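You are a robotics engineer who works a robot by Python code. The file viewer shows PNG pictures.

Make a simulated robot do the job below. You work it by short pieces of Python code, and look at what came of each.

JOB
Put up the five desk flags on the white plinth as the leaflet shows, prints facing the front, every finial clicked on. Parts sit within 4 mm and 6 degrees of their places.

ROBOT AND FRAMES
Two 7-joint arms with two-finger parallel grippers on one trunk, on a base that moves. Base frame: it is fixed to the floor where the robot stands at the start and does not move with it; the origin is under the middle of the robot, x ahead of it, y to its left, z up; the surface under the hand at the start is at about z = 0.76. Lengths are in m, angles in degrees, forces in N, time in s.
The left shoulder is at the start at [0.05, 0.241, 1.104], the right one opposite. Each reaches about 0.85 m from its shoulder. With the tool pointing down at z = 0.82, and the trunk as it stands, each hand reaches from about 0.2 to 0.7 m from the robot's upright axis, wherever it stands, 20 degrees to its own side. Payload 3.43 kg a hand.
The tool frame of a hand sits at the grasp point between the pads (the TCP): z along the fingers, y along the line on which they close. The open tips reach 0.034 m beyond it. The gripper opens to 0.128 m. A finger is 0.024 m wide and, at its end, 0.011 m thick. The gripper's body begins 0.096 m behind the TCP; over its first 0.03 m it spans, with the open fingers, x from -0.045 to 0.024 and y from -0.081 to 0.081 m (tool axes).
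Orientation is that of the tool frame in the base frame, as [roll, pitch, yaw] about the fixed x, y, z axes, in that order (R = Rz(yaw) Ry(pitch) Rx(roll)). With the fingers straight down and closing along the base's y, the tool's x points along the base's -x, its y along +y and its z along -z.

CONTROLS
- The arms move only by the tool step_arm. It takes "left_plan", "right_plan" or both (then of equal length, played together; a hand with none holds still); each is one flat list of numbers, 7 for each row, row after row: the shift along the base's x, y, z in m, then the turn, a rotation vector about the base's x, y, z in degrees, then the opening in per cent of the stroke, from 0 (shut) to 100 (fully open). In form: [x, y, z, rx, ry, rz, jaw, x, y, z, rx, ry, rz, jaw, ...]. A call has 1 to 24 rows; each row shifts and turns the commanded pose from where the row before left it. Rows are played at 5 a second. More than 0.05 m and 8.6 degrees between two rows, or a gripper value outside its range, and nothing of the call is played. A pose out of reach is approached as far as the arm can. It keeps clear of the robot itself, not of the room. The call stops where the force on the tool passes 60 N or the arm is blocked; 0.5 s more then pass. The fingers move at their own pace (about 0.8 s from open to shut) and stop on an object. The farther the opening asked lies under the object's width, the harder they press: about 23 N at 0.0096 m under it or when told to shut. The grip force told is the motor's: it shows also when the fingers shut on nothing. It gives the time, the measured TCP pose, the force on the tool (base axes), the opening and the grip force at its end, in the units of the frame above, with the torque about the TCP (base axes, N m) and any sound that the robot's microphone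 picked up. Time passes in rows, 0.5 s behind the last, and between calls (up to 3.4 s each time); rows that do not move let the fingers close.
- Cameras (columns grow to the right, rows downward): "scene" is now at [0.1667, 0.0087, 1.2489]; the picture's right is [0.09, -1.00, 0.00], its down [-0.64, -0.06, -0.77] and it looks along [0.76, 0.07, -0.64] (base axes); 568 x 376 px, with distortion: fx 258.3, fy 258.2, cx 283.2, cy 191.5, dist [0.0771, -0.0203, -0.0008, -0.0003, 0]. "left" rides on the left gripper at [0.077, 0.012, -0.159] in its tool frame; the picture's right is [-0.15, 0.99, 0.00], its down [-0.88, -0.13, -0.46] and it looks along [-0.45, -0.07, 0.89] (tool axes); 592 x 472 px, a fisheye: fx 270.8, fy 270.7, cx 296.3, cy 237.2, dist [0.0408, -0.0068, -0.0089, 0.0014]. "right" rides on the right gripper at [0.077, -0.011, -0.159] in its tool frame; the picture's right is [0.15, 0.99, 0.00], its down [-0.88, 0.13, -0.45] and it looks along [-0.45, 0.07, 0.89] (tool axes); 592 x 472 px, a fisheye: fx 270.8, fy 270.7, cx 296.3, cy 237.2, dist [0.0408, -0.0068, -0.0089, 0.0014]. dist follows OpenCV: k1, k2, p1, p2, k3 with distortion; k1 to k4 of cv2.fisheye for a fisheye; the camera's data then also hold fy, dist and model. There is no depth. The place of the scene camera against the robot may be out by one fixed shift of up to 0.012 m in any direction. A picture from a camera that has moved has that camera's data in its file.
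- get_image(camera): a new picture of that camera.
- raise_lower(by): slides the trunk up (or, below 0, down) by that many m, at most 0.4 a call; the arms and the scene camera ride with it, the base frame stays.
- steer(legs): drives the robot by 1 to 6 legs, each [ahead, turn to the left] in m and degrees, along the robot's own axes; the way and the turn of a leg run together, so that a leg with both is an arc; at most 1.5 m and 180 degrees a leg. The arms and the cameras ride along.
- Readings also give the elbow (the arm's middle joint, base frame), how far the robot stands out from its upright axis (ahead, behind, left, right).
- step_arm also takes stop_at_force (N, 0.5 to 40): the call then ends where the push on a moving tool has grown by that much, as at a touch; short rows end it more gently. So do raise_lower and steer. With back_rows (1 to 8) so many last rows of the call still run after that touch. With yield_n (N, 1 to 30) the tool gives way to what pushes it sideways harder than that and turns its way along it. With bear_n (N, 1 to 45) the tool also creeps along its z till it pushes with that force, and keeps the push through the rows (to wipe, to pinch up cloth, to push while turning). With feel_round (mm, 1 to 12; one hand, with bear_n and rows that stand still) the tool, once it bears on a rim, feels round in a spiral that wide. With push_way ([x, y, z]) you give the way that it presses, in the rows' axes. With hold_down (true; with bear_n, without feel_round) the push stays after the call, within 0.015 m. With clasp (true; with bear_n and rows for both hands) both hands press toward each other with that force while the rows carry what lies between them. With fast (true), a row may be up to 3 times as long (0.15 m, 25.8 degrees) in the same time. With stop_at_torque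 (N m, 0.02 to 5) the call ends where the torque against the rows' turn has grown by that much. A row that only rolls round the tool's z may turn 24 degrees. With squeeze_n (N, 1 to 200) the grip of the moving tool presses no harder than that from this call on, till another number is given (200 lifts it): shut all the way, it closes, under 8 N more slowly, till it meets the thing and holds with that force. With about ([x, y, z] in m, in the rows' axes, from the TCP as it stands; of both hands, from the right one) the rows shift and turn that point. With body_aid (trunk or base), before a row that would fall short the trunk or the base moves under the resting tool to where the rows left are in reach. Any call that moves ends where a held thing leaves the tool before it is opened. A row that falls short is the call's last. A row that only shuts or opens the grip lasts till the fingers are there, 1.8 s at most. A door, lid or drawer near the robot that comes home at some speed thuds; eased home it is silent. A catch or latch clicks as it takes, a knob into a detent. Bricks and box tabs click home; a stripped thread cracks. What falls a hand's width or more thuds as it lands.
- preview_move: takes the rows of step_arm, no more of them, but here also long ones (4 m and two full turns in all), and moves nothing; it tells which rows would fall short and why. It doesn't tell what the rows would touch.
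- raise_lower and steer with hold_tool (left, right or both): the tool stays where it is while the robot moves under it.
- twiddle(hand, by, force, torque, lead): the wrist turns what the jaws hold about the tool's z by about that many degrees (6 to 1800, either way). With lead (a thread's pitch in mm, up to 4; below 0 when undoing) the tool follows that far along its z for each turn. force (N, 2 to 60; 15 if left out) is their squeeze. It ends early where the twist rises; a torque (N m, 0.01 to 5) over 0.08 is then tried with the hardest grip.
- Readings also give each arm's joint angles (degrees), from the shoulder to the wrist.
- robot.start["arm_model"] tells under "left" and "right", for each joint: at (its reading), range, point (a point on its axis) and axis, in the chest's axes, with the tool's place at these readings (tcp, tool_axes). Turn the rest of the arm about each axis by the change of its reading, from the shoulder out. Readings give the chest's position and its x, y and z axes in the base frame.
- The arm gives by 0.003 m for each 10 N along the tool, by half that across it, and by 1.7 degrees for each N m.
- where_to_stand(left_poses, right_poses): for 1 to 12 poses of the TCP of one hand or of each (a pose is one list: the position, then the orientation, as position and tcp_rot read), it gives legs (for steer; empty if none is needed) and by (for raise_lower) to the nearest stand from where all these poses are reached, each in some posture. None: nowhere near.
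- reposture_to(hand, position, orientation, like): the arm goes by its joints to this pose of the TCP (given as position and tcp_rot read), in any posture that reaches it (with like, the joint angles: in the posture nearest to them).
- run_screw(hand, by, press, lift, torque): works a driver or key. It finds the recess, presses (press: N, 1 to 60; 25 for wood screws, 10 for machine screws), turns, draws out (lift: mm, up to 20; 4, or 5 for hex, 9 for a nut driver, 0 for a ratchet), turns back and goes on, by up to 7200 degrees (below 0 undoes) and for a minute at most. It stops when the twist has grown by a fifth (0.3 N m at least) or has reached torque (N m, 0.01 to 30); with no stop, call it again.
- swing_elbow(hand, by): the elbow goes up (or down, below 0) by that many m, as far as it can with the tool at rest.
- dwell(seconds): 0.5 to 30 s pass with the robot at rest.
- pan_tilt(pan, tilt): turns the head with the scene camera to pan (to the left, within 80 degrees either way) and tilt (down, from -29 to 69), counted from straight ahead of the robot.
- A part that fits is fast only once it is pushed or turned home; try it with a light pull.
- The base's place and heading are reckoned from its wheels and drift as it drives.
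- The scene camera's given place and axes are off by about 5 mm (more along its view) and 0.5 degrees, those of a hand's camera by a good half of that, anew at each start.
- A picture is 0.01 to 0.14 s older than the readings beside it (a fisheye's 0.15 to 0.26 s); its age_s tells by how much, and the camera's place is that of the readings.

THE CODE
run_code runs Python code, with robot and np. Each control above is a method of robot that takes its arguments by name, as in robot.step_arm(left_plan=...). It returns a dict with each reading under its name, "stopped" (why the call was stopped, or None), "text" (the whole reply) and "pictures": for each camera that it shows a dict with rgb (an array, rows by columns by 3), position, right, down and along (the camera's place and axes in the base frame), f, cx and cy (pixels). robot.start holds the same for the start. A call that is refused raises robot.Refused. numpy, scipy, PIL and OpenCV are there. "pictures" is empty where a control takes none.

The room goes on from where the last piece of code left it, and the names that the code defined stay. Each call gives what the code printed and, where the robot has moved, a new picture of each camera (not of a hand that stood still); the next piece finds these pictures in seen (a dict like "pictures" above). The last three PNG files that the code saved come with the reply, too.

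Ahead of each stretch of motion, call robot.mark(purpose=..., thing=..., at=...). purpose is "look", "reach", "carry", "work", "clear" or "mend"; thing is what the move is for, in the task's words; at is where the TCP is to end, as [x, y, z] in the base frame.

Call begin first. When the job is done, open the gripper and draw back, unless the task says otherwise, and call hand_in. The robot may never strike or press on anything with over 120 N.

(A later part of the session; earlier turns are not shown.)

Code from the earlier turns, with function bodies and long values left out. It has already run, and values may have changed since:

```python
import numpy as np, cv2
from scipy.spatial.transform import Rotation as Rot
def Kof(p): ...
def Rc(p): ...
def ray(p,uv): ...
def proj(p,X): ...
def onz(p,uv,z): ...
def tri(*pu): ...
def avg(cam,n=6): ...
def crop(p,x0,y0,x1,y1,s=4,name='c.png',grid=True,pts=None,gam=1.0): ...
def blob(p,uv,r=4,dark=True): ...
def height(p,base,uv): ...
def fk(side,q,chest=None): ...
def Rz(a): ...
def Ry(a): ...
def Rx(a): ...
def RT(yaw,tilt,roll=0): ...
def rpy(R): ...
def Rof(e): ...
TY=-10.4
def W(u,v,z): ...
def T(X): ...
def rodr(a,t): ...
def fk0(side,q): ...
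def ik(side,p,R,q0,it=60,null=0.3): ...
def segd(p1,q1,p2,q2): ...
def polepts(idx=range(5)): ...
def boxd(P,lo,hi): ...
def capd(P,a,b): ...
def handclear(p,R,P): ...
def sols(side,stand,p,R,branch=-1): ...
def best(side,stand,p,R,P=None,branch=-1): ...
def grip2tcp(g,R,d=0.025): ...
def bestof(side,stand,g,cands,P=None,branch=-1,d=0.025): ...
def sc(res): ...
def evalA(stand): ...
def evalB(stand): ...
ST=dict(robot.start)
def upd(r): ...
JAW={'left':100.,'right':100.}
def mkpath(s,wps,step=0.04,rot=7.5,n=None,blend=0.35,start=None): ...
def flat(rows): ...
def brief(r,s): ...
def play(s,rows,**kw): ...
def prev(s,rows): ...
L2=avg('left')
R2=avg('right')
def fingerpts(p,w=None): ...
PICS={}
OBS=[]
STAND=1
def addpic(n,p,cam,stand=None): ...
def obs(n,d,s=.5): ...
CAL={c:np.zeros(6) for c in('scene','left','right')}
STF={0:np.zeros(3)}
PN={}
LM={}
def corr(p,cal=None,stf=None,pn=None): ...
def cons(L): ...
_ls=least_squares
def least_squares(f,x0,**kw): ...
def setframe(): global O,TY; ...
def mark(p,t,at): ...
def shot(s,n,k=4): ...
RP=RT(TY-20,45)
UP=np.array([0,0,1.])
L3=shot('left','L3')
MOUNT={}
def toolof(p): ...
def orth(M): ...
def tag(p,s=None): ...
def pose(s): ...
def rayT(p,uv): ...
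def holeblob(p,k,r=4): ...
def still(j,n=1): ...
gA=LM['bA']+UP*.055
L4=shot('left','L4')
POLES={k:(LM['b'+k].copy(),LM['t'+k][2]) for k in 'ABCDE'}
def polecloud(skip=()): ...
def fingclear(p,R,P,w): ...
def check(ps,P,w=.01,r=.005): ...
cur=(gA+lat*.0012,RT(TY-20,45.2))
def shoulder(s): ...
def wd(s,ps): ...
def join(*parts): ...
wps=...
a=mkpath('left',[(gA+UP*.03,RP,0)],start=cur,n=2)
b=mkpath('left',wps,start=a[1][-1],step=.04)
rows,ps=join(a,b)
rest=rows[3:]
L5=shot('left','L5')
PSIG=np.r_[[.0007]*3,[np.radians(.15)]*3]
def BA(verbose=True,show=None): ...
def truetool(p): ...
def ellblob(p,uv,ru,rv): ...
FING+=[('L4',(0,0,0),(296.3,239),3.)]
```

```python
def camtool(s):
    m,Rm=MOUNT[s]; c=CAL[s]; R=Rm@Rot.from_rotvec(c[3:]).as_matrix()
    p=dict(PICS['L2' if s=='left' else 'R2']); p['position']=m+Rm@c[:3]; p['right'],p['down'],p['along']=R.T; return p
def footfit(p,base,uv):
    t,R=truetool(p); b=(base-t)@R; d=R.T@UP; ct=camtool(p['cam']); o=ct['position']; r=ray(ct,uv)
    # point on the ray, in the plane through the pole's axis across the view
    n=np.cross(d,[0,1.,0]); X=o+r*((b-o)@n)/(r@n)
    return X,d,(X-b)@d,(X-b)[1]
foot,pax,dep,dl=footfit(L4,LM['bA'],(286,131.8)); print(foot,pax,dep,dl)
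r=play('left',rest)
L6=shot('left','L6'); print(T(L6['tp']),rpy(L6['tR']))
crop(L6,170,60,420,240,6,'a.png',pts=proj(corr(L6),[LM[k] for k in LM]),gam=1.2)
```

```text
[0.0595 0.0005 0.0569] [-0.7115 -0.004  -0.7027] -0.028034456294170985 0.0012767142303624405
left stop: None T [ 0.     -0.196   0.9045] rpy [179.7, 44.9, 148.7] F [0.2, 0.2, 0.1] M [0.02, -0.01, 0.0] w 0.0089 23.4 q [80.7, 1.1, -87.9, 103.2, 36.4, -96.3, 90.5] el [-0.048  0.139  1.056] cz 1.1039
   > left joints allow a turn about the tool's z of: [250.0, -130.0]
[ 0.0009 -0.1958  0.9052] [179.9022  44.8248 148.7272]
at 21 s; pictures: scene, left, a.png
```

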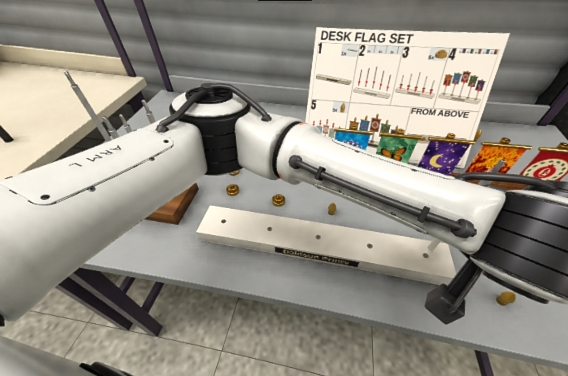

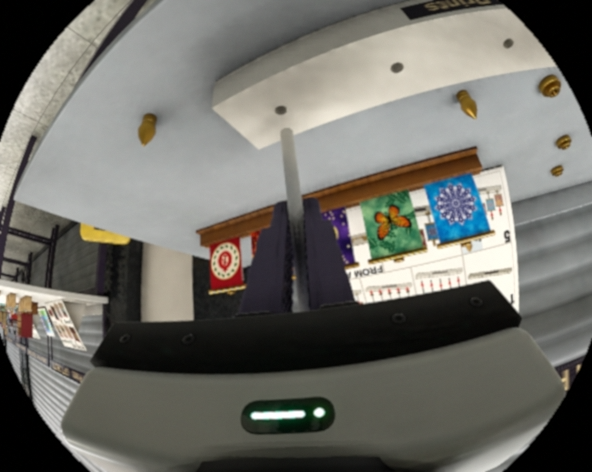

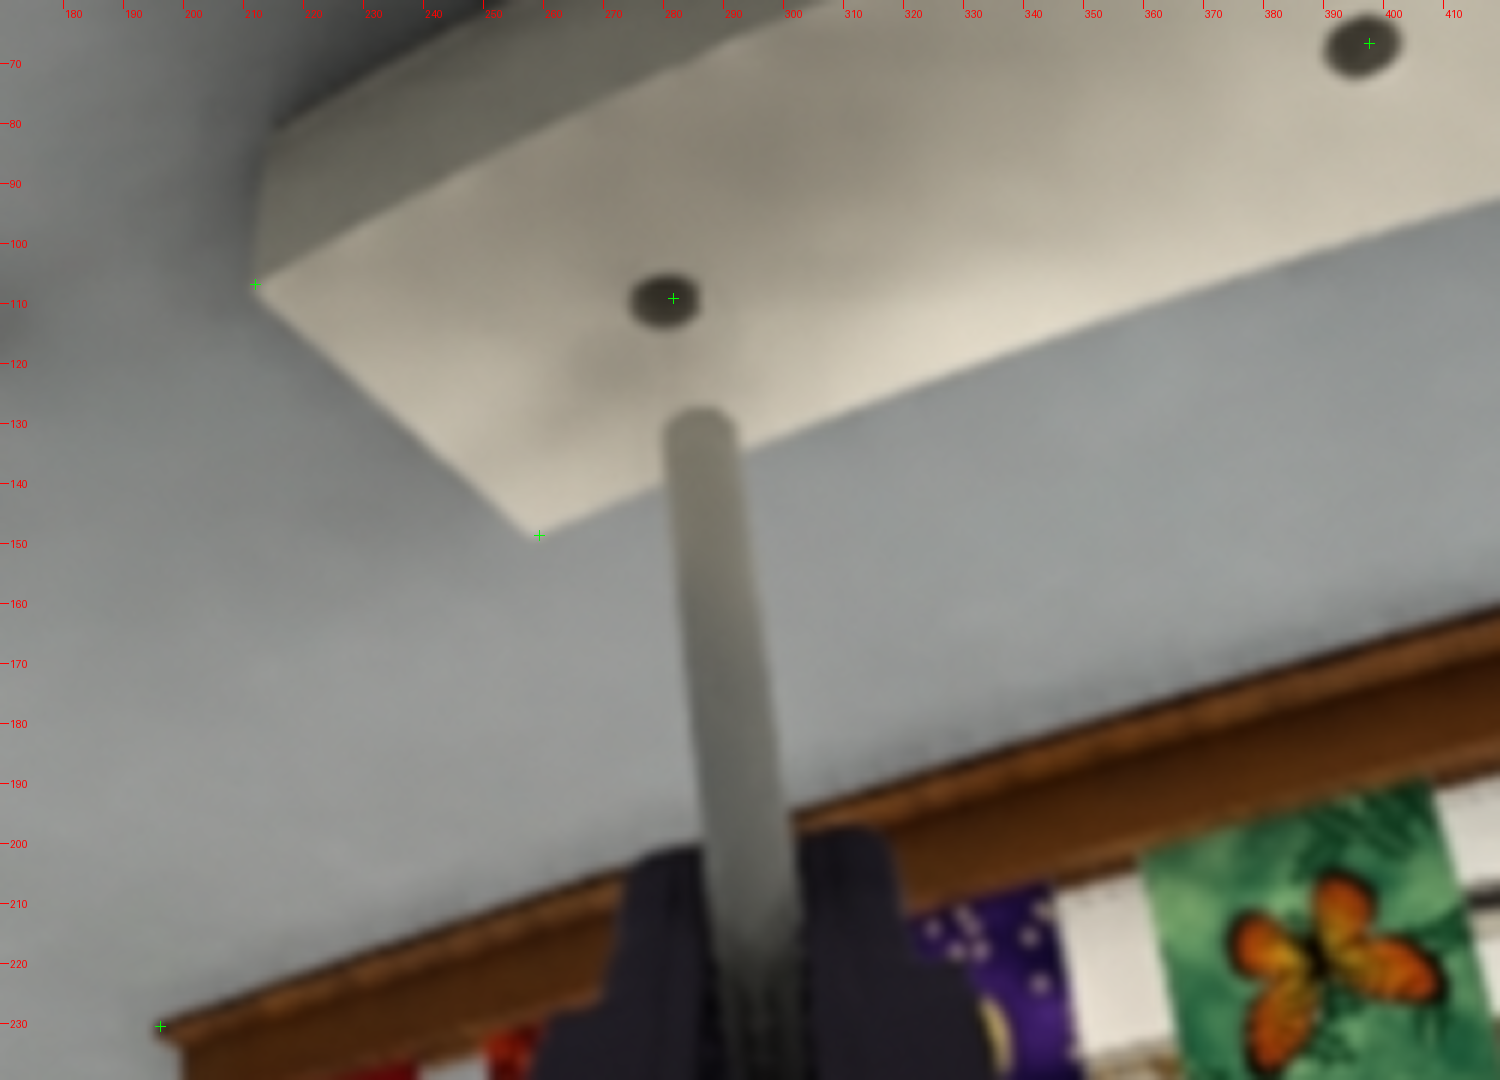

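```python
def hb(p,k):
    q=corr(p); c=proj(q,LM[k]); ring=proj(q,[LM[k]+.0055*np.array([np.cos(a),np.sin(a),0]) for a in np.linspace(0,6.28,16)])
    e=np.abs(ring-c).max(0); return ellblob(p,c,int(e[0]+4),int(e[1]+4))
obs('L6',{k:hb(L6,k) for k in('h4','h3','h2')},.2)
obs('L6',dict(pFR=(211.6,107.2),pBR=(257.8,149.5),rR=(195.5,230.8)),.6)
sd=BA(show=['L6']); setframe()
def footerr(p,k,foot):
    t,R=truetool(p); F=t+R@foot; e=LM[k]-F
    print('tool',T(t),rpy(R),'hole-foot (fw,lat,z) mm',(e@Rz(rpy(R)[2]-180)*1000).round(1),'lean',np.degrees(R@pax)[:2].round(2)); return e,t,R
foot,pax,dep,dl=footfit(L4,LM['bA'],(286.1,132)); print(foot,pax,dep,dl)
e,t,R=footerr(L6,'h4',foot)
print([ (k,LM[k][2].round(4)) for k in('h4','bA','rL')])
ring=lambda c,r,n=16:[c+r*np.array([np.cos(a),np.sin(a),0]) for a in np.arange(n)*2*np.pi/n]
crop(L6,260,95,310,150,20,'a.png',pts=proj(corr(L6),ring(LM['h4'],.0055)+ring(t+R@foot,.005)),gam=1.2)
```

```text
scene [-1.9 -1.3  3.8] [0.14 0.14 0.32] sd [2.5 2.6 3.5]
left [-1.8  0.3  4.5] [-0.06  0.18  0.05] sd [0.5 0.7 1.5]
right [-2.3 -2.4 -5.8] [ 0.17 -0.21  0.02] sd [1.2 1.4 1.4]
shift [0.0023 0.0043 0.0015] {0: array([-0.0053, -0.0005, -0.0133])} cost 45.8
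L6 0.14 [] [ 0.1  0.2 -0.2] [-0.03  0.02  0.06]
[0.5466 0.0663 0.    ] -11.274923318919585
[0.0593 0.0006 0.0572] [-0.7115 -0.0039 -0.7027] -0.02788218829494743 0.0013337180708684459
tool [ 0.0008 -0.1948  0.9051] [179.9507  44.8174 148.8228] hole-foot (fw,lat,z) mm [  1.6  -2.6 -26.8] lean [ 0.33 -0.5 ]
[('h4', np.float64(0.7959)), ('bA', np.float64(0.7958)), ('rL', np.float64(0.7613))]
at 21 s; pictures: a.png
```

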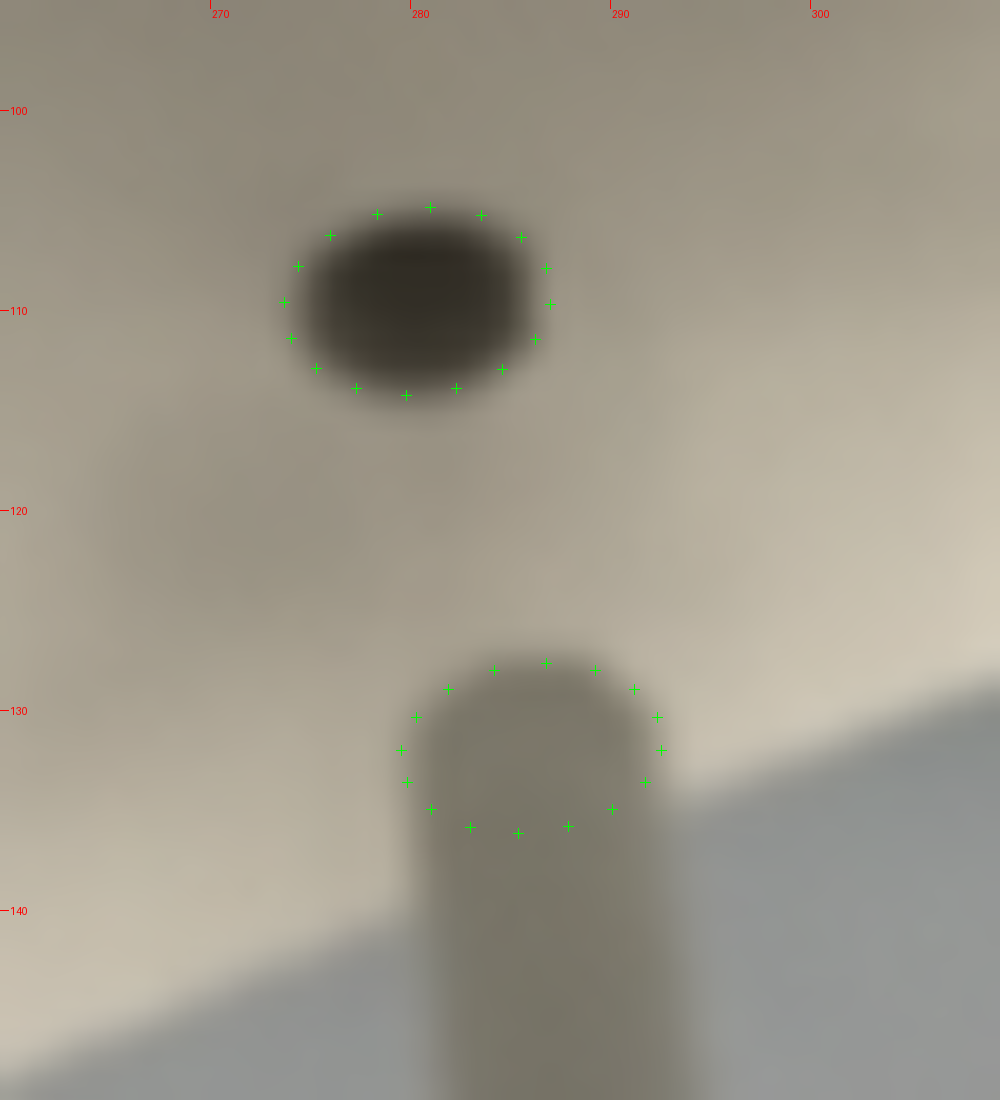

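```python
def line(d,n,j,rot=(0,0,0),w=None):
    w=np.ones(n) if w is None else np.array(w,float); w=w/w.sum()
    return np.array([np.r_[np.array(d)*x,np.array(rot)*x,j] for x in w])
def locate(p,ob,s=.25):
    obs(p['name'],ob,s); ks=list(ob); X=np.array([LM[k] for k in ks]); U=np.array([ob[k] for k in ks]); sd_=p['cam']
    def f(x):
        d=x.copy(); d[:3]+=np.cross(d[3:],p['tp']-p['position'])
        t=p['tp']+d[:3]; R=Rot.from_rotvec(x[3:]).as_matrix()@p['tR']
        e2=np.r_[t-p['rp'],Rot.from_matrix(R@p['rR'].T).as_rotvec()]
        return np.r_[((proj(corr(p,pn=x),X)-U)/s).ravel(),d/PSIG,e2/PSIG]
    x=_ls(f,np.zeros(6),x_scale=.001).x; PN[p['name']]=x
    print('res',(proj(corr(p),X)-U).round(2).tolist(),'pn',(x[:3]*1000).round(1),np.degrees(x[3:]).round(2))
NS=[6]
def shot(s,n=None,k=4):
    if n is None: NS[0]+=1; n=s[0].upper()+str(NS[0])
    p=avg(s,k); tag(p,s); p['heading']=ST['robot x, y, heading'][2]; p['rp']=np.array(ST[s+'_position']); p['rR']=Rof(ST[s+'_tcp_rot']); return addpic(n,p,s)
rows=line(e+UP*.005,3,0,w=[3,2,1]); rows=np.r_[rows,still(0)]
mark('carry','short pole',t+e+UP*.005)
r=play('left',rows)
p=shot('left'); locate(p,{k:hb(p,k) for k in('h3','h2')})
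e,t,R=footerr(p,'h4',foot)
crop(p,260,105,310,160,20,'a.png',pts=proj(corr(p),ring(LM['h4'],.005)+ring(t+R@foot,.005)),gam=1.2)
```

```text
left stop: None T [ 0.0019 -0.2     0.8795] rpy [179.7, 44.9, 148.5] F [0.5, -0.4, -0.6] M [-0.01, -0.01, -0.04] w 0.0089 23.3 q [78.4, 0.6, -90.1, 101.3, 33.8, -94.2, 91.1] el [-0.054  0.139  1.043] cz 1.1039
   > left joints allow a turn about the tool's z of: [220.0, -130.0]
res [[-0.07, 0.28], [0.16, -0.05]] pn [ 1.1 -0.1 -0.2] [ 0.18 -0.2  -0.07]
tool [ 0.0021 -0.2004  0.8819] [179.733   44.8259 148.5289] hole-foot (fw,lat,z) mm [-1.6  2.  -3.6] lean [ 0.24 -0.62]
at 22 s; pictures: scene, left, a.png
```

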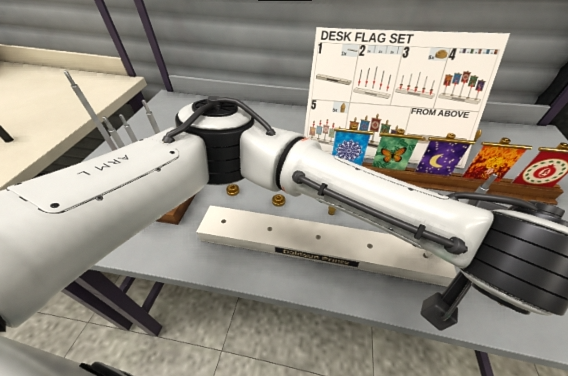

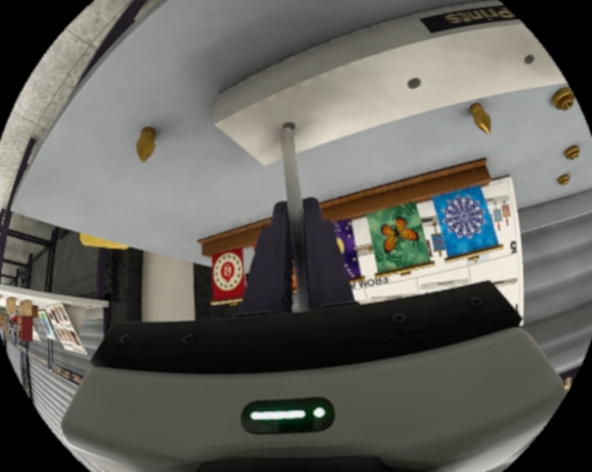

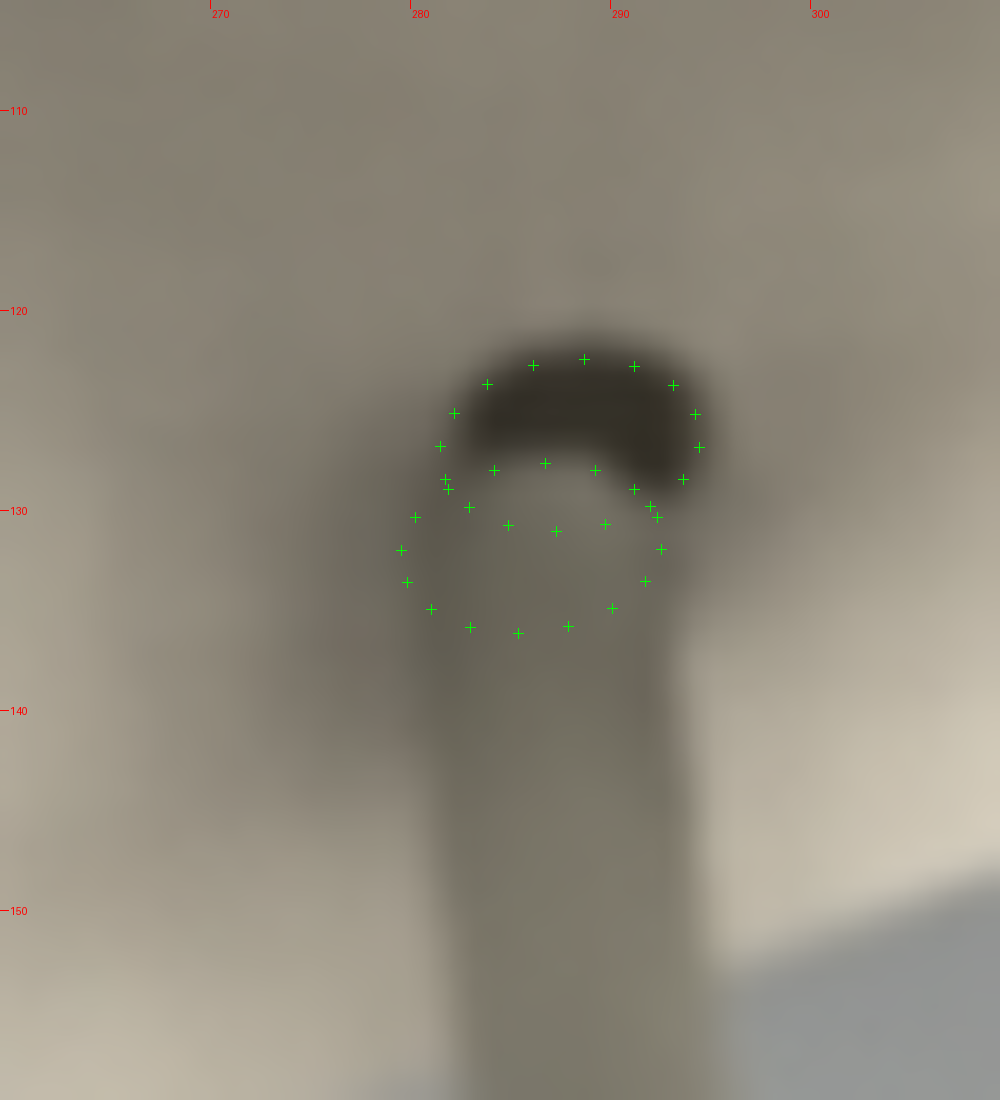

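```python
d=e+UP*.0015
r=play('left',np.r_[line(d,1,0),still(0)])
p=shot('left'); locate(p,{k:hb(p,k) for k in('h3','h2')})
e,t,R=footerr(p,'h4',foot)
crop(p,260,105,310,160,20,'a.png',pts=proj(corr(p),ring(LM['h4'],.005)+ring(t+R@foot,.005)),gam=1.0)
```

```text
left stop: None T [ 0.0015 -0.1963  0.8799] rpy [-179.7, 45.2, 148.7] F [-0.4, 0.2, 2.8] M [-0.05, -0.03, -0.01] w 0.0089 23.2 q [78.2, 1.2, -90.3, 102.3, 33.1, -94.1, 91.5] el [-0.05   0.144  1.041] cz 1.1039
   > left joints allow a turn about the tool's z of: [220.0, -130.0]
res [[-0.25, 0.12], [0.12, 0.02]] pn [ 1.1 -0.5 -0.3] [ 0.04 -0.01 -0.05]
tool [ 0.001 -0.198  0.881] [-179.648    45.2468  148.747 ] hole-foot (fw,lat,z) mm [-0.3  0.7 -2.7] lean [ 0.11 -0.03]
at 23 s; pictures: scene, a.png
```

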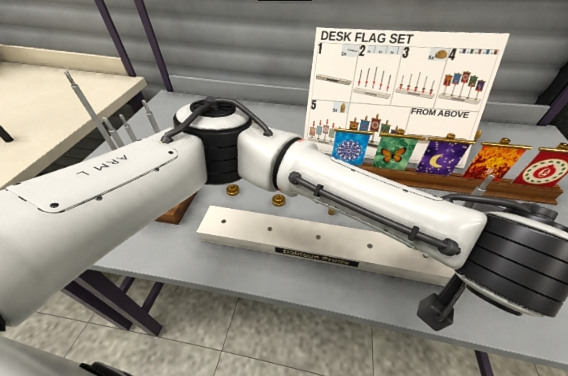

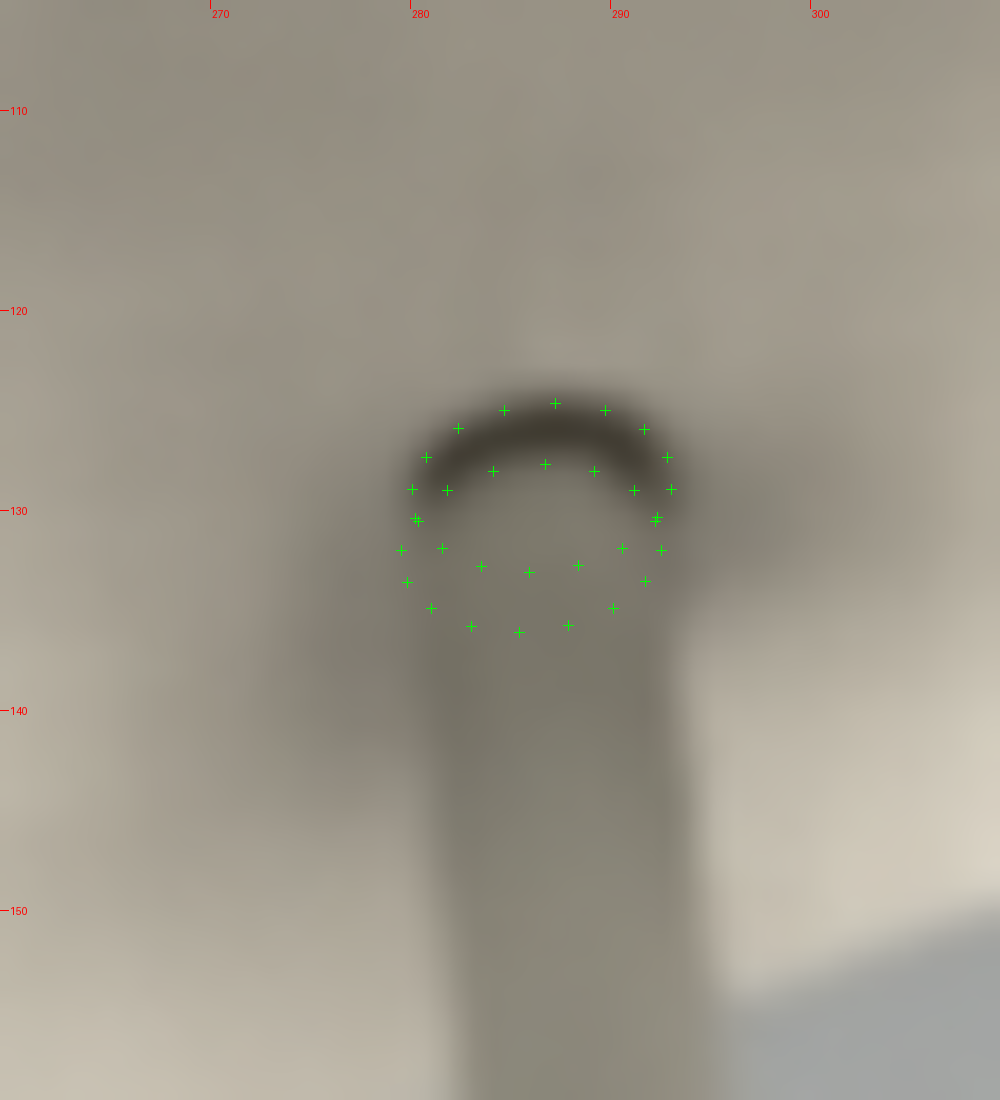

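```python
Sx=avg('scene',6);tag(Sx,'scene');addpic('S8',Sx,'scene'); Rx_=shot('right',k=6)
F=t+R@foot
crop(Sx,410,235,450,270,24,'a.png',pts=proj(corr(Sx),[LM['h4'],F,F+UP*.01,F+UP*.02]),gam=1.0)
crop(Rx_,460,85,540,135,16,'b.png',pts=proj(corr(Rx_),[LM['h4'],F,F+UP*.02,F+UP*.04,F+UP*.06,LM['pFR'],LM['pBR']]),gam=1.0)
crop(R2,460,85,540,135,16,'c.png',pts=proj(corr(R2),[LM['h4'],F,F+UP*.02,F+UP*.04,F+UP*.06,LM['pFR'],LM['pBR']]),gam=1.0)
print(T(Rx_['position']),T(Sx['position']))
```

```text
[-0.2722 -0.3472  1.2103] [-0.2918  0.0047  1.2358]
at 23 s; pictures: a.png, b.png, c.png
```

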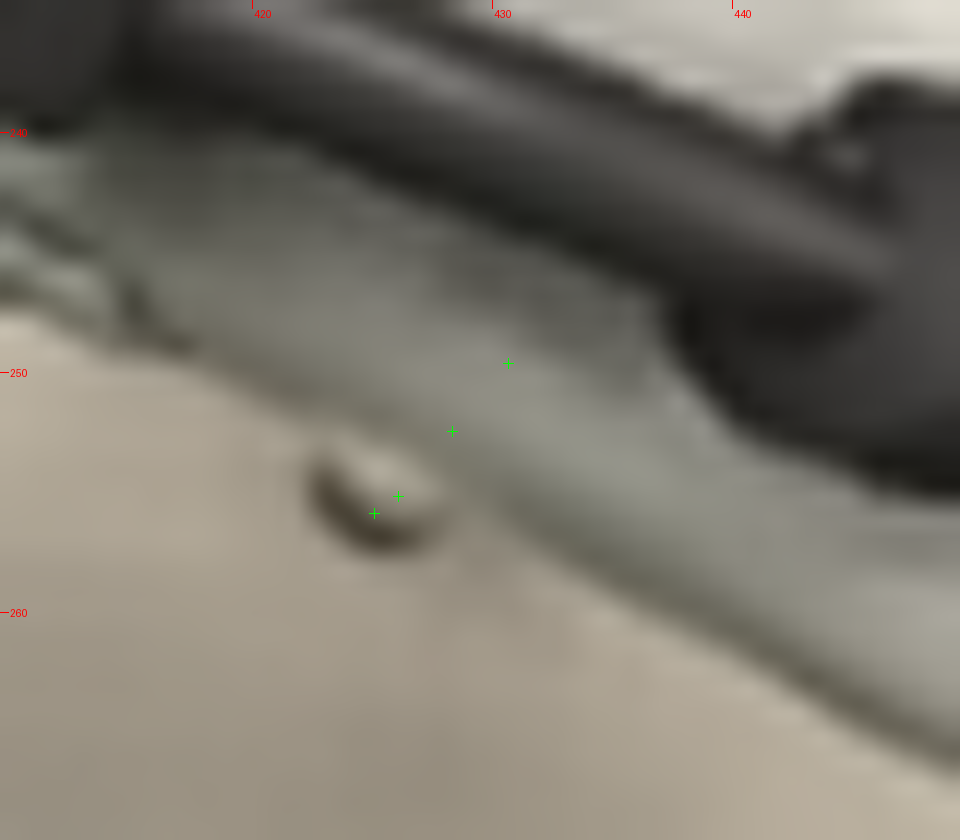

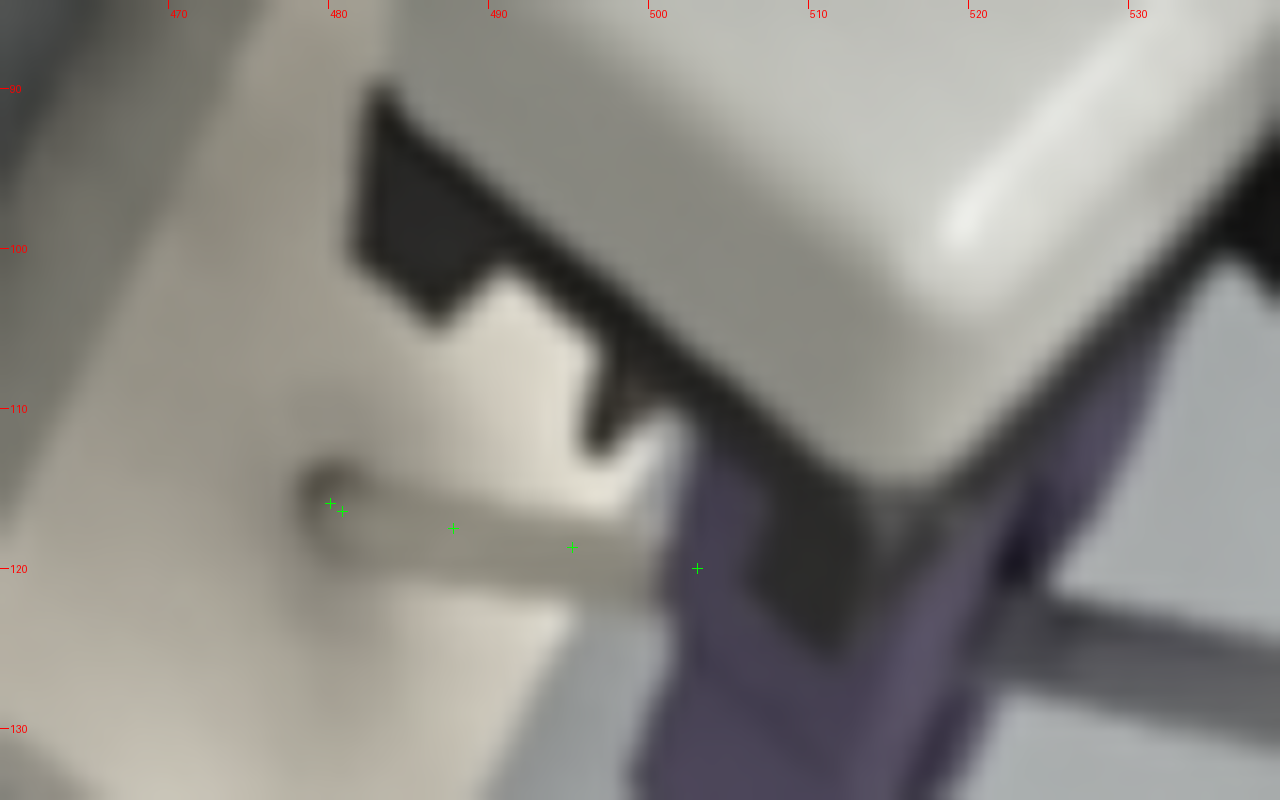

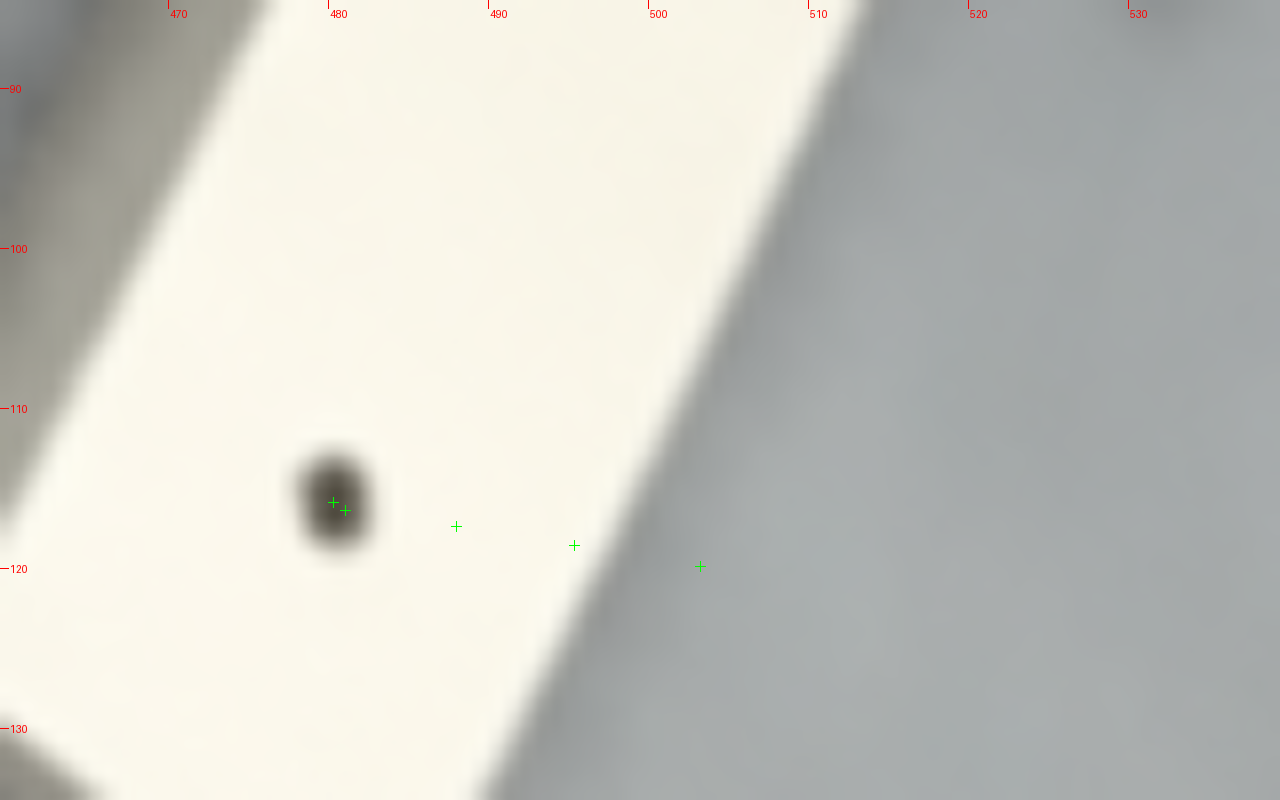

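```python
fw=Rz(TY-20)@np.array([1.,0,0]); lat=Rz(TY-20)@np.array([0,1.,0])
rows=np.r_[line(-fw*.0022+lat*.0007+UP*.0003,1,0),still(0),line(-UP*.033,7,0,w=[2,3,5,6,6,6,5])]
mark('work','short pole into the plinth',t-UP*.03)
r=play('left',rows,stop_at_force=6)
p=shot('left'); locate(p,{k:hb(p,k) for k in('h3','h2')})
e,t,R=footerr(p,'h4',foot)
crop(p,255,115,315,185,14,'a.png',pts=proj(corr(p),ring(LM['h4'],.005)),gam=1.0)
```

```text
left stop: stopped in row 9 (left hand): the force on the tool changed by as much as was asked; the commanded pose now lies on the row's line, as far along as the tool got T [ 0.0001 -0.1954  0.8503] rpy [-179.9, 44.9, 148.5] F [1.0, -0.6, 0.5] M [0.0, 0.0, 0.0] w 0.0089 23.1 q [76.5, 1.3, -93.6, 101.5, 31.1, -92.0, 93.5] el [-0.051  0.144  1.026] cz 1.1011
   > left joints allow a turn about the tool's z of: [200.0, -130.0]
   > stopped in row 9 (left hand): the force on the tool changed by as much as was asked; the commanded pose now lies on the row's line, as far along as the tool got
res [[-0.19, 0.06], [0.1, -0.06]] pn [ 0.2 -0.2 -0.5] [ 0.03  0.09 -0.06]
tool [-0.0003 -0.1966  0.8508] [-179.8182   45.0043  148.7034] hole-foot (fw,lat,z) mm [ 1.8 -0.3 27.5] lean [ 0.25 -0.26]
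at 26 s; pictures: scene, left, a.png
```

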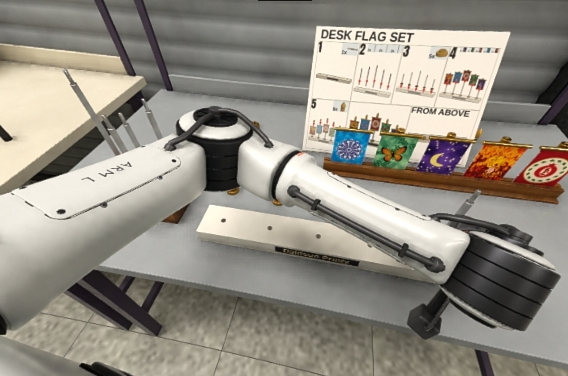

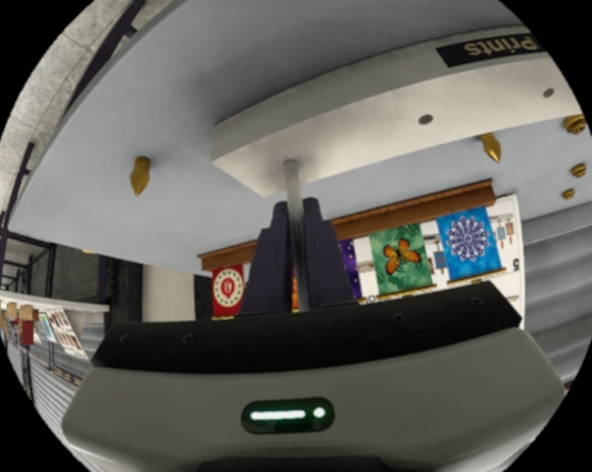

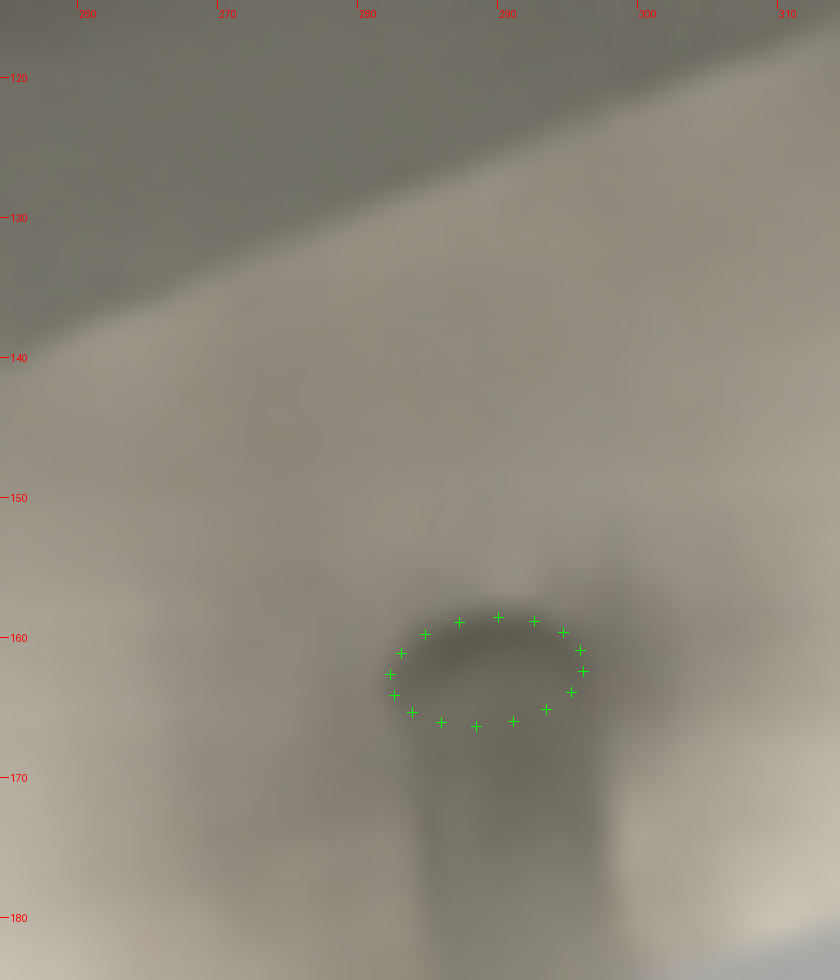

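```python
HZ=LM['h0'][2]
POLES['A']=(LM['h4'].copy(),.9695)
def here(s):
    t,R=pose(s); return (t+np.array(ST[s+'_position']))/2,orth(R+Rof(ST[s+'_tcp_rot']))
t,R=truetool(p)
gB=LM['bB']+UP*.055
wps=[(t-fw*.05+UP*.012,RP,28,.012),(W(-.03,-.10,.89),RT(TY-24,45)),(W(.04,.02,.92),RT(TY-28,45)),(W(.05,.16,.94),RT(TY-34,45)),(W(.012,.26,.95),RT(TY-33,45)),(W(-.044,.345,.94),RT(TY-24,45)),(gB-fw*.06+UP*.035,RP,28,.012),(gB,RP,28)]
JAW['left']=28.
rows,ps=mkpath('left',wps,start=(t,R),step=.044)
print(prev('left',rows)); check(ps,polecloud(),w=.036); print(wd('left',ps)); print(np.array([T(x[0]) for x in ps])[[0,1,2,3,4,-6,-5,-4,-3,-2,-1]])
```

```text
every row is in reach
hand clear 0.021 at 11, finger clear 0.013 at 17, rows 19
[0.401 0.369 0.331 0.3   0.281 0.271 0.262 0.253 0.249 0.251 0.249 0.247 0.245 0.239 0.24  0.256 0.275 0.288 0.295]
[[-0.0201 -0.1894  0.8559]
 [-0.0448 -0.1678  0.8668]
 [-0.036  -0.1278  0.8805]
 [-0.0226 -0.0886  0.8927]
 [-0.0019 -0.0519  0.902 ]
 [-0.0197  0.3081  0.9443]
 [-0.0404  0.3441  0.9353]
 [-0.0388  0.3708  0.902 ]
 [-0.0153  0.374   0.8725]
 [ 0.0093  0.3651  0.8572]
 [ 0.0198  0.3613  0.8507]]
at 26 s; pictures: scene
```

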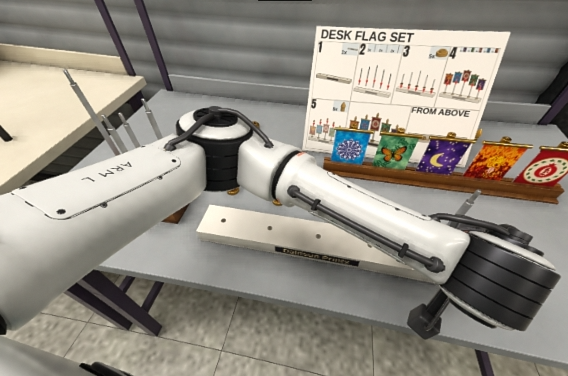

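```python
def dense(ps,p0=None):
    ps=([p0] if p0 is not None else [])+list(ps); out=[]
    for (a,Ra),(b,Rb) in zip(ps[:-1],ps[1:]):
        rv=Rot.from_matrix(Rb@Ra.T).as_rotvec()
        for s in(.25,.5,.75,1): out.append((a+(b-a)*s,Rot.from_rotvec(rv*s).as_matrix()@Ra))
    sm=[(np.mean([x[0] for x in out[max(0,i-2):i+3]],0),out[i][1]) for i in range(len(out))]
    return out,sm
def check(ps,P,w=.01,r=.005,p0=None):
    a,b=dense(ps,p0); hc=np.minimum([handclear(p,R,P)-r for p,R in a],[handclear(p,R,P)-r for p,R in b]); fc=np.minimum([fingclear(p,R,P,w)-r for p,R in a],[fingclear(p,R,P,w)-r for p,R in b])
    print('hand clear %.3f at %.1f, finger clear %.3f at %.1f, rows %d'%(hc.min(),np.argmin(hc)/4,fc.min(),np.argmin(fc)/4,len(ps))); return min(hc.min(),fc.min())
def direct(s,start,pts,j):
    pp,Rp=start;rows=[];ps=[]
    for i,(p_,R_) in enumerate(pts):
        rows.append(np.r_[p_-pp,Rot.from_matrix(R_@Rp.T).as_rotvec(degrees=True),j if np.isscalar(j) else j[i]]);pp,Rp=p_,R_;ps.append((p_,R_))
    return np.array(rows),ps
def flow(s,start,wps,j=None,step=.042,rot=7.8):
    # even pace, no easing: for the middle of a move
    if j is not None: JAW[s]=j
    rows,ps=mkpath(s,wps,start=start,step=step,rot=rot,n=200)
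    c=np.r_[0,np.cumsum(np.maximum(np.linalg.norm(rows[:,:3],axis=1)/step,np.linalg.norm(rows[:,3:6],axis=1)/rot))]
    n=max(1,int(np.ceil(c[-1]))); idx=[min(199,max(0,int(np.searchsorted(c,c[-1]*k/n-1e-9))-1)) for k in range(1,n+1)]; idx[-1]=199
    return direct(s,start,[ps[i] for i in idx],[rows[i,6] for i in idx])
def go_pole(t,R,mid,g,Rg):
    f0=R[:,2]*[1,1,0];f0/=np.linalg.norm(f0); f1=Rg[:,2]*[1,1,0];f1/=np.linalg.norm(f1)
    a=direct('left',(t,R),[(t-f0*.018+UP*.003,R),(t-f0*.046+UP*.01,R)],28)
    b=flow('left',a[1][-1],mid+[(g-f1*.055+UP*.03,Rg)],28)
    c=direct('left',b[1][-1],[(g-f1*.028+UP*.012,Rg),(g-f1*.009+UP*.003,Rg),(g,Rg),(g,Rg)],28)
    return join(a,b,c)
mid=[(W(-.035,-.11,.885),RT(TY-24,45)),(W(.04,.02,.92),RT(TY-28,45)),(W(.05,.16,.94),RT(TY-34,45)),(W(.012,.26,.95),RT(TY-33,45)),(W(-.044,.345,.935),RT(TY-24,45))]
rows,ps=go_pole(t,R,mid,gB,RP)
print(prev('left',rows)); c=check(ps,polecloud(),w=.036,p0=(t,R)); print(wd('left',ps).min())
if c>.008:
    mark('clear','short pole',t-fw*.046); r=play('left',still(28))
    mark('reach','medium pole',gB); r=play('left',rows)
    p=shot('left'); 
    crop(p,100,60,400,280,5,'a.png',pts=proj(corr(p),[LM[k] for k in LM]+[LM['bB']+UP*z for z in(.02,.04,.06,.08,.1)]),gam=.8)
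```

```text
every row is in reach
hand clear 0.018 at 13.2, finger clear 0.010 at 16.2, rows 22
0.238
left stop: None T [-0.0014 -0.1964  0.85  ] rpy [-180.0, 44.9, 148.5] F [-0.4, -0.4, -0.5] M [-0.03, -0.03, -0.01] w 0.036 0.1 q [76.5, 1.0, -93.5, 101.3, 31.1, -92.1, 93.5] el [-0.055  0.144  1.029] cz 1.1011
   > left joints allow a turn about the tool's z of: [200.0, -130.0]
left stop: None T [0.0213 0.3616 0.8493] rpy [180.0, 45.1, 148.5] F [0.0, -0.1, -1.2] M [0.0, 0.01, -0.01] w 0.036 0.1 q [90.0, 118.0, -109.5, 129.7, 68.1, -30.5, 12.6] el [-0.405  0.529  1.095] cz 1.1046
   > left joints allow a turn about the tool's z of: [360.0, -180.0]
at 32 s; pictures: scene, left, a.png
```

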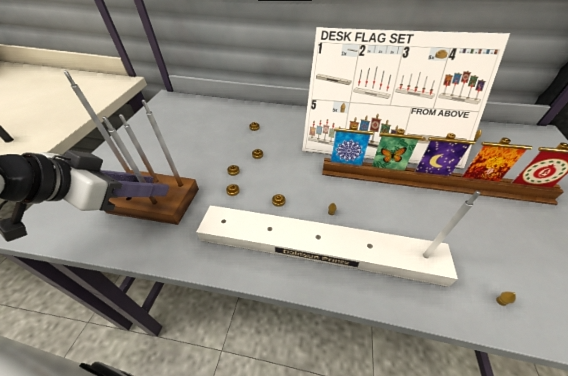

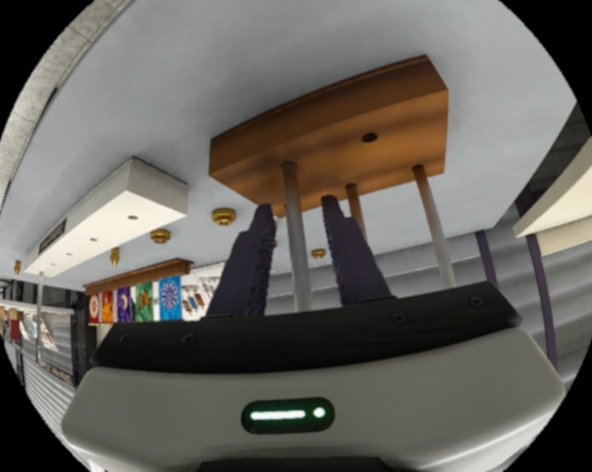

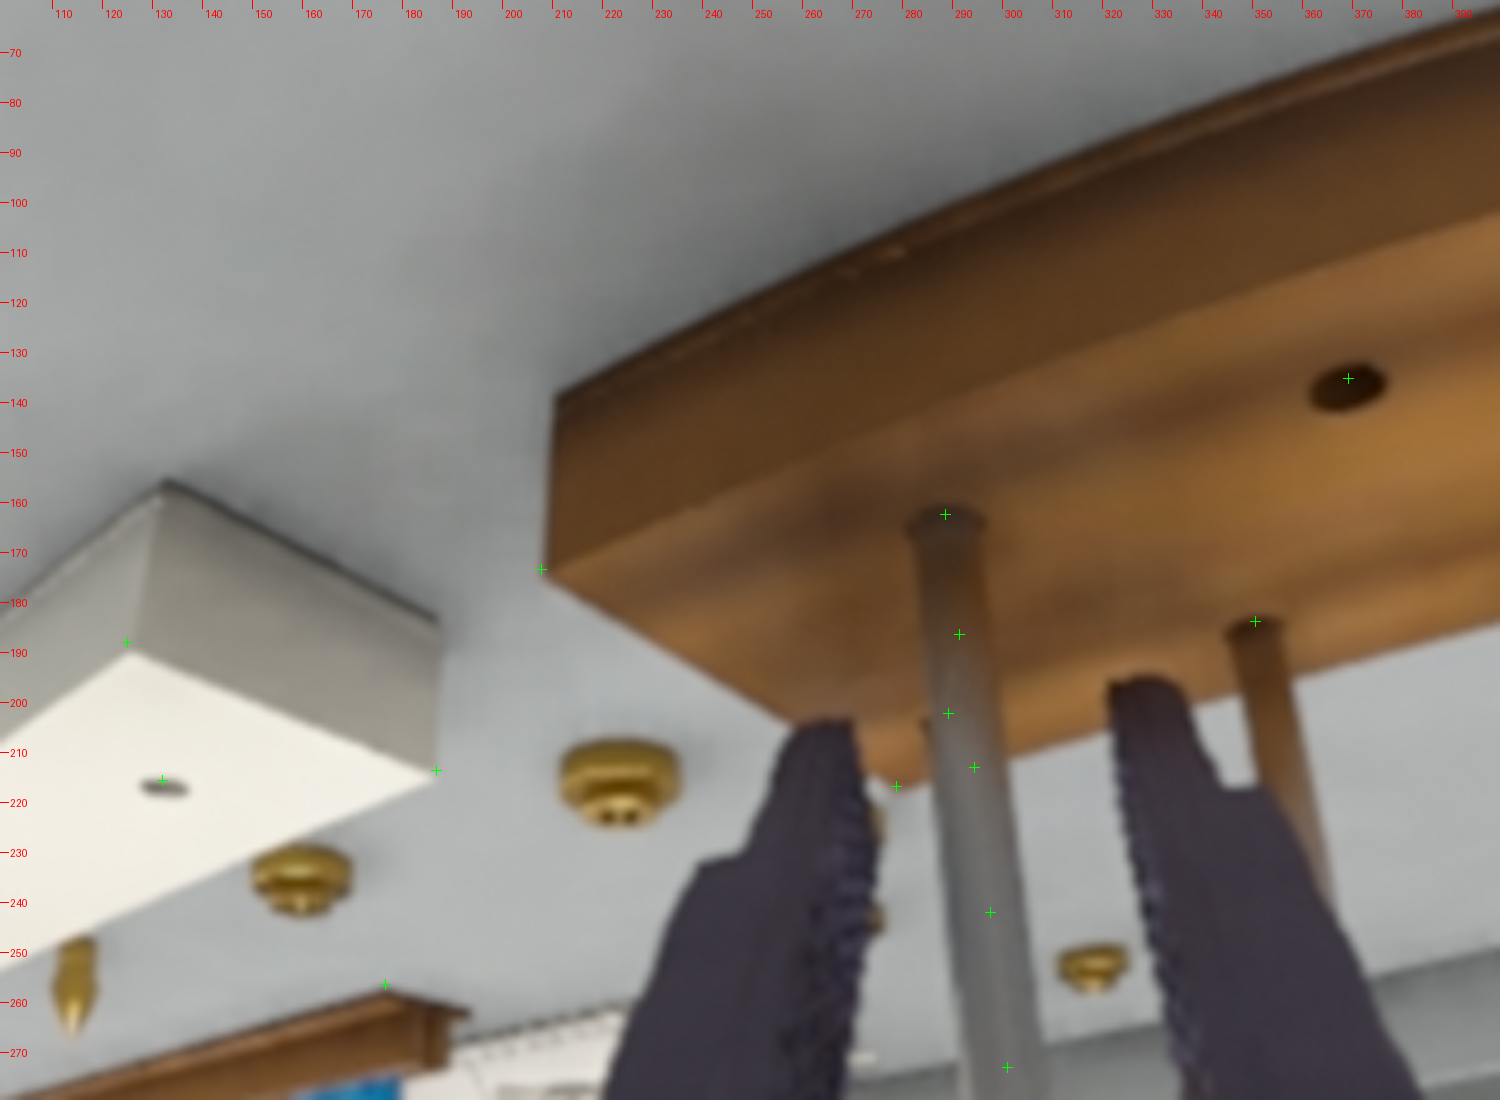

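```python
LB=p
obs(p['name'],{k:hb(p,k) for k in('bA','h0','h1')},.25)
obs(p['name'],dict(bB=(288.7,164.3),bD=(350.5,185.3),sFR=(208.3,175),pFL=(125.7,189.8),pBL=(187.3,214.8),sBR=(279.8,218),rL=(177,257.5)),.6)
sd=BA(show=[p['name']]); setframe()
t,R=truetool(LB); print(T(t),rpy(R),(LM['bB']-t)@Rz(TY-20))
def inhand(t,R,base): return (base-UP*.030-t)@R, R.T@UP
def carry_pole(t,R,mid,hole,Rg,foot,hov=.012):
    a=direct('left',(t,R),[(t+UP*.012,R),(t+UP*.030,R),(t+UP*.05,R)],0)
    g=hole-Rg@foot
    b=flow('left',a[1][-1],mid+[(g+UP*(hov+.018),Rg)],0)
    c=direct('left',b[1][-1],[(g+UP*(hov+.005),Rg),(g+UP*hov,Rg),(g+UP*hov,Rg)],0)
    return join(a,b,c)
foot,pax=inhand(t,R,LM['bB']); print(foot,proj(camtool('left'),foot))
mid=[(W(.0,.33,.92),RT(TY-24,45)),(W(.015,.26,.93),RT(TY-33,45)),(W(.05,.16,.925),RT(TY-34,45)),(W(.03,.02,.915),RT(TY-26,45))]
rows,ps=carry_pole(t,R,mid,LM['h3'],RP,foot)
print(prev('left',rows)); c=check(ps,polecloud('B'),p0=(t,R)); print(wd('left',ps).min())
```

```text
scene [-1.8 -1.2  3.8] [0.16 0.16 0.35] sd [2.5 2.6 3.5]
left [-1.7  0.3  4.7] [-0.06  0.14  0.11] sd [0.5 0.6 1.4]
right [-2.2 -2.8 -5.7] [ 0.19 -0.22  0.05] sd [1.2 1.4 1.4]
shift [0.0021 0.0045 0.0011] {0: array([-0.005 , -0.0003, -0.0135])} cost 50.4
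L11 0.1 [] [-0.6  0.4 -0.7] [ 0.1   0.02 -0.06]
[0.5465 0.0664 0.    ] -11.326921142585112
[0.0192 0.3617 0.8498] [-179.9855   45.1197  148.7216] [ 0.0009 -0.0004 -0.0539]
[ 0.0589 -0.0004  0.0599] [285.0071 132.3273]
every row is in reach
hand clear 0.043 at 6.2, finger clear 0.029 at 0.8, rows 18
0.245
at 32 s; pictures: scene
```

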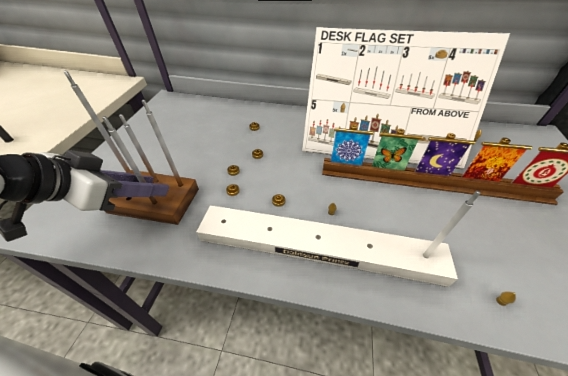

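```python
foot[1]=.0005
rows,ps=carry_pole(t,R,mid,LM['h3'],RP,foot)
mark('reach','medium pole',t); r=play('left',still(0))
assert .007<ST['left_grip_width']<.011 and np.linalg.norm(ST['left_ft_force'])<4
mark('carry','medium pole',ps[-1][0]); r=play('left',rows)
def lookhole(k,others,s=18):
    p=shot('left'); locate(p,{kk:hb(p,kk) for kk in others})
    e,t,R=footerr(p,k,foot)
    crop(p,258,100,316,156,s,'a.png',pts=proj(corr(p),ring(LM[k],.005)+ring(t+R@foot,.005)),gam=1.0)
    return p,e,t,R
p,e,t,R=lookhole('h3',('h2','h1'))
```

```text
left stop: None T [0.0211 0.3612 0.8493] rpy [-179.9, 45.1, 148.6] F [0.6, 0.0, -0.5] M [-0.03, -0.01, 0.01] w 0.009 22.8 q [90.0, 118.0, -109.5, 129.7, 68.1, -30.5, 12.6] el [-0.406  0.529  1.095] cz 1.1046
   > left joints allow a turn about the tool's z of: [360.0, -180.0]
left stop: None T [-0.001  -0.0973  0.8914] rpy [-179.9, 44.9, 148.8] F [1.0, -0.6, -1.3] M [0.0, -0.05, -0.04] w 0.009 23.1 q [85.6, 18.4, -94.8, 122.9, 38.7, -93.6, 97.9] el [-0.035  0.233  1.077] cz 1.1009
   > left joints allow a turn about the tool's z of: [260.0, -140.0]
res [[-0.08, 0.22], [0.04, -0.1]] pn [ 0.2 -0.6 -0.6] [-0.01  0.02 -0.05]
tool [-0.0005 -0.0976  0.8928] [-179.8955   44.9747  148.8501] hole-foot (fw,lat,z) mm [  0.   -0.8 -12.9] lean [ 0.16 -0.02]
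at 36 s; pictures: scene, left, a.png
```

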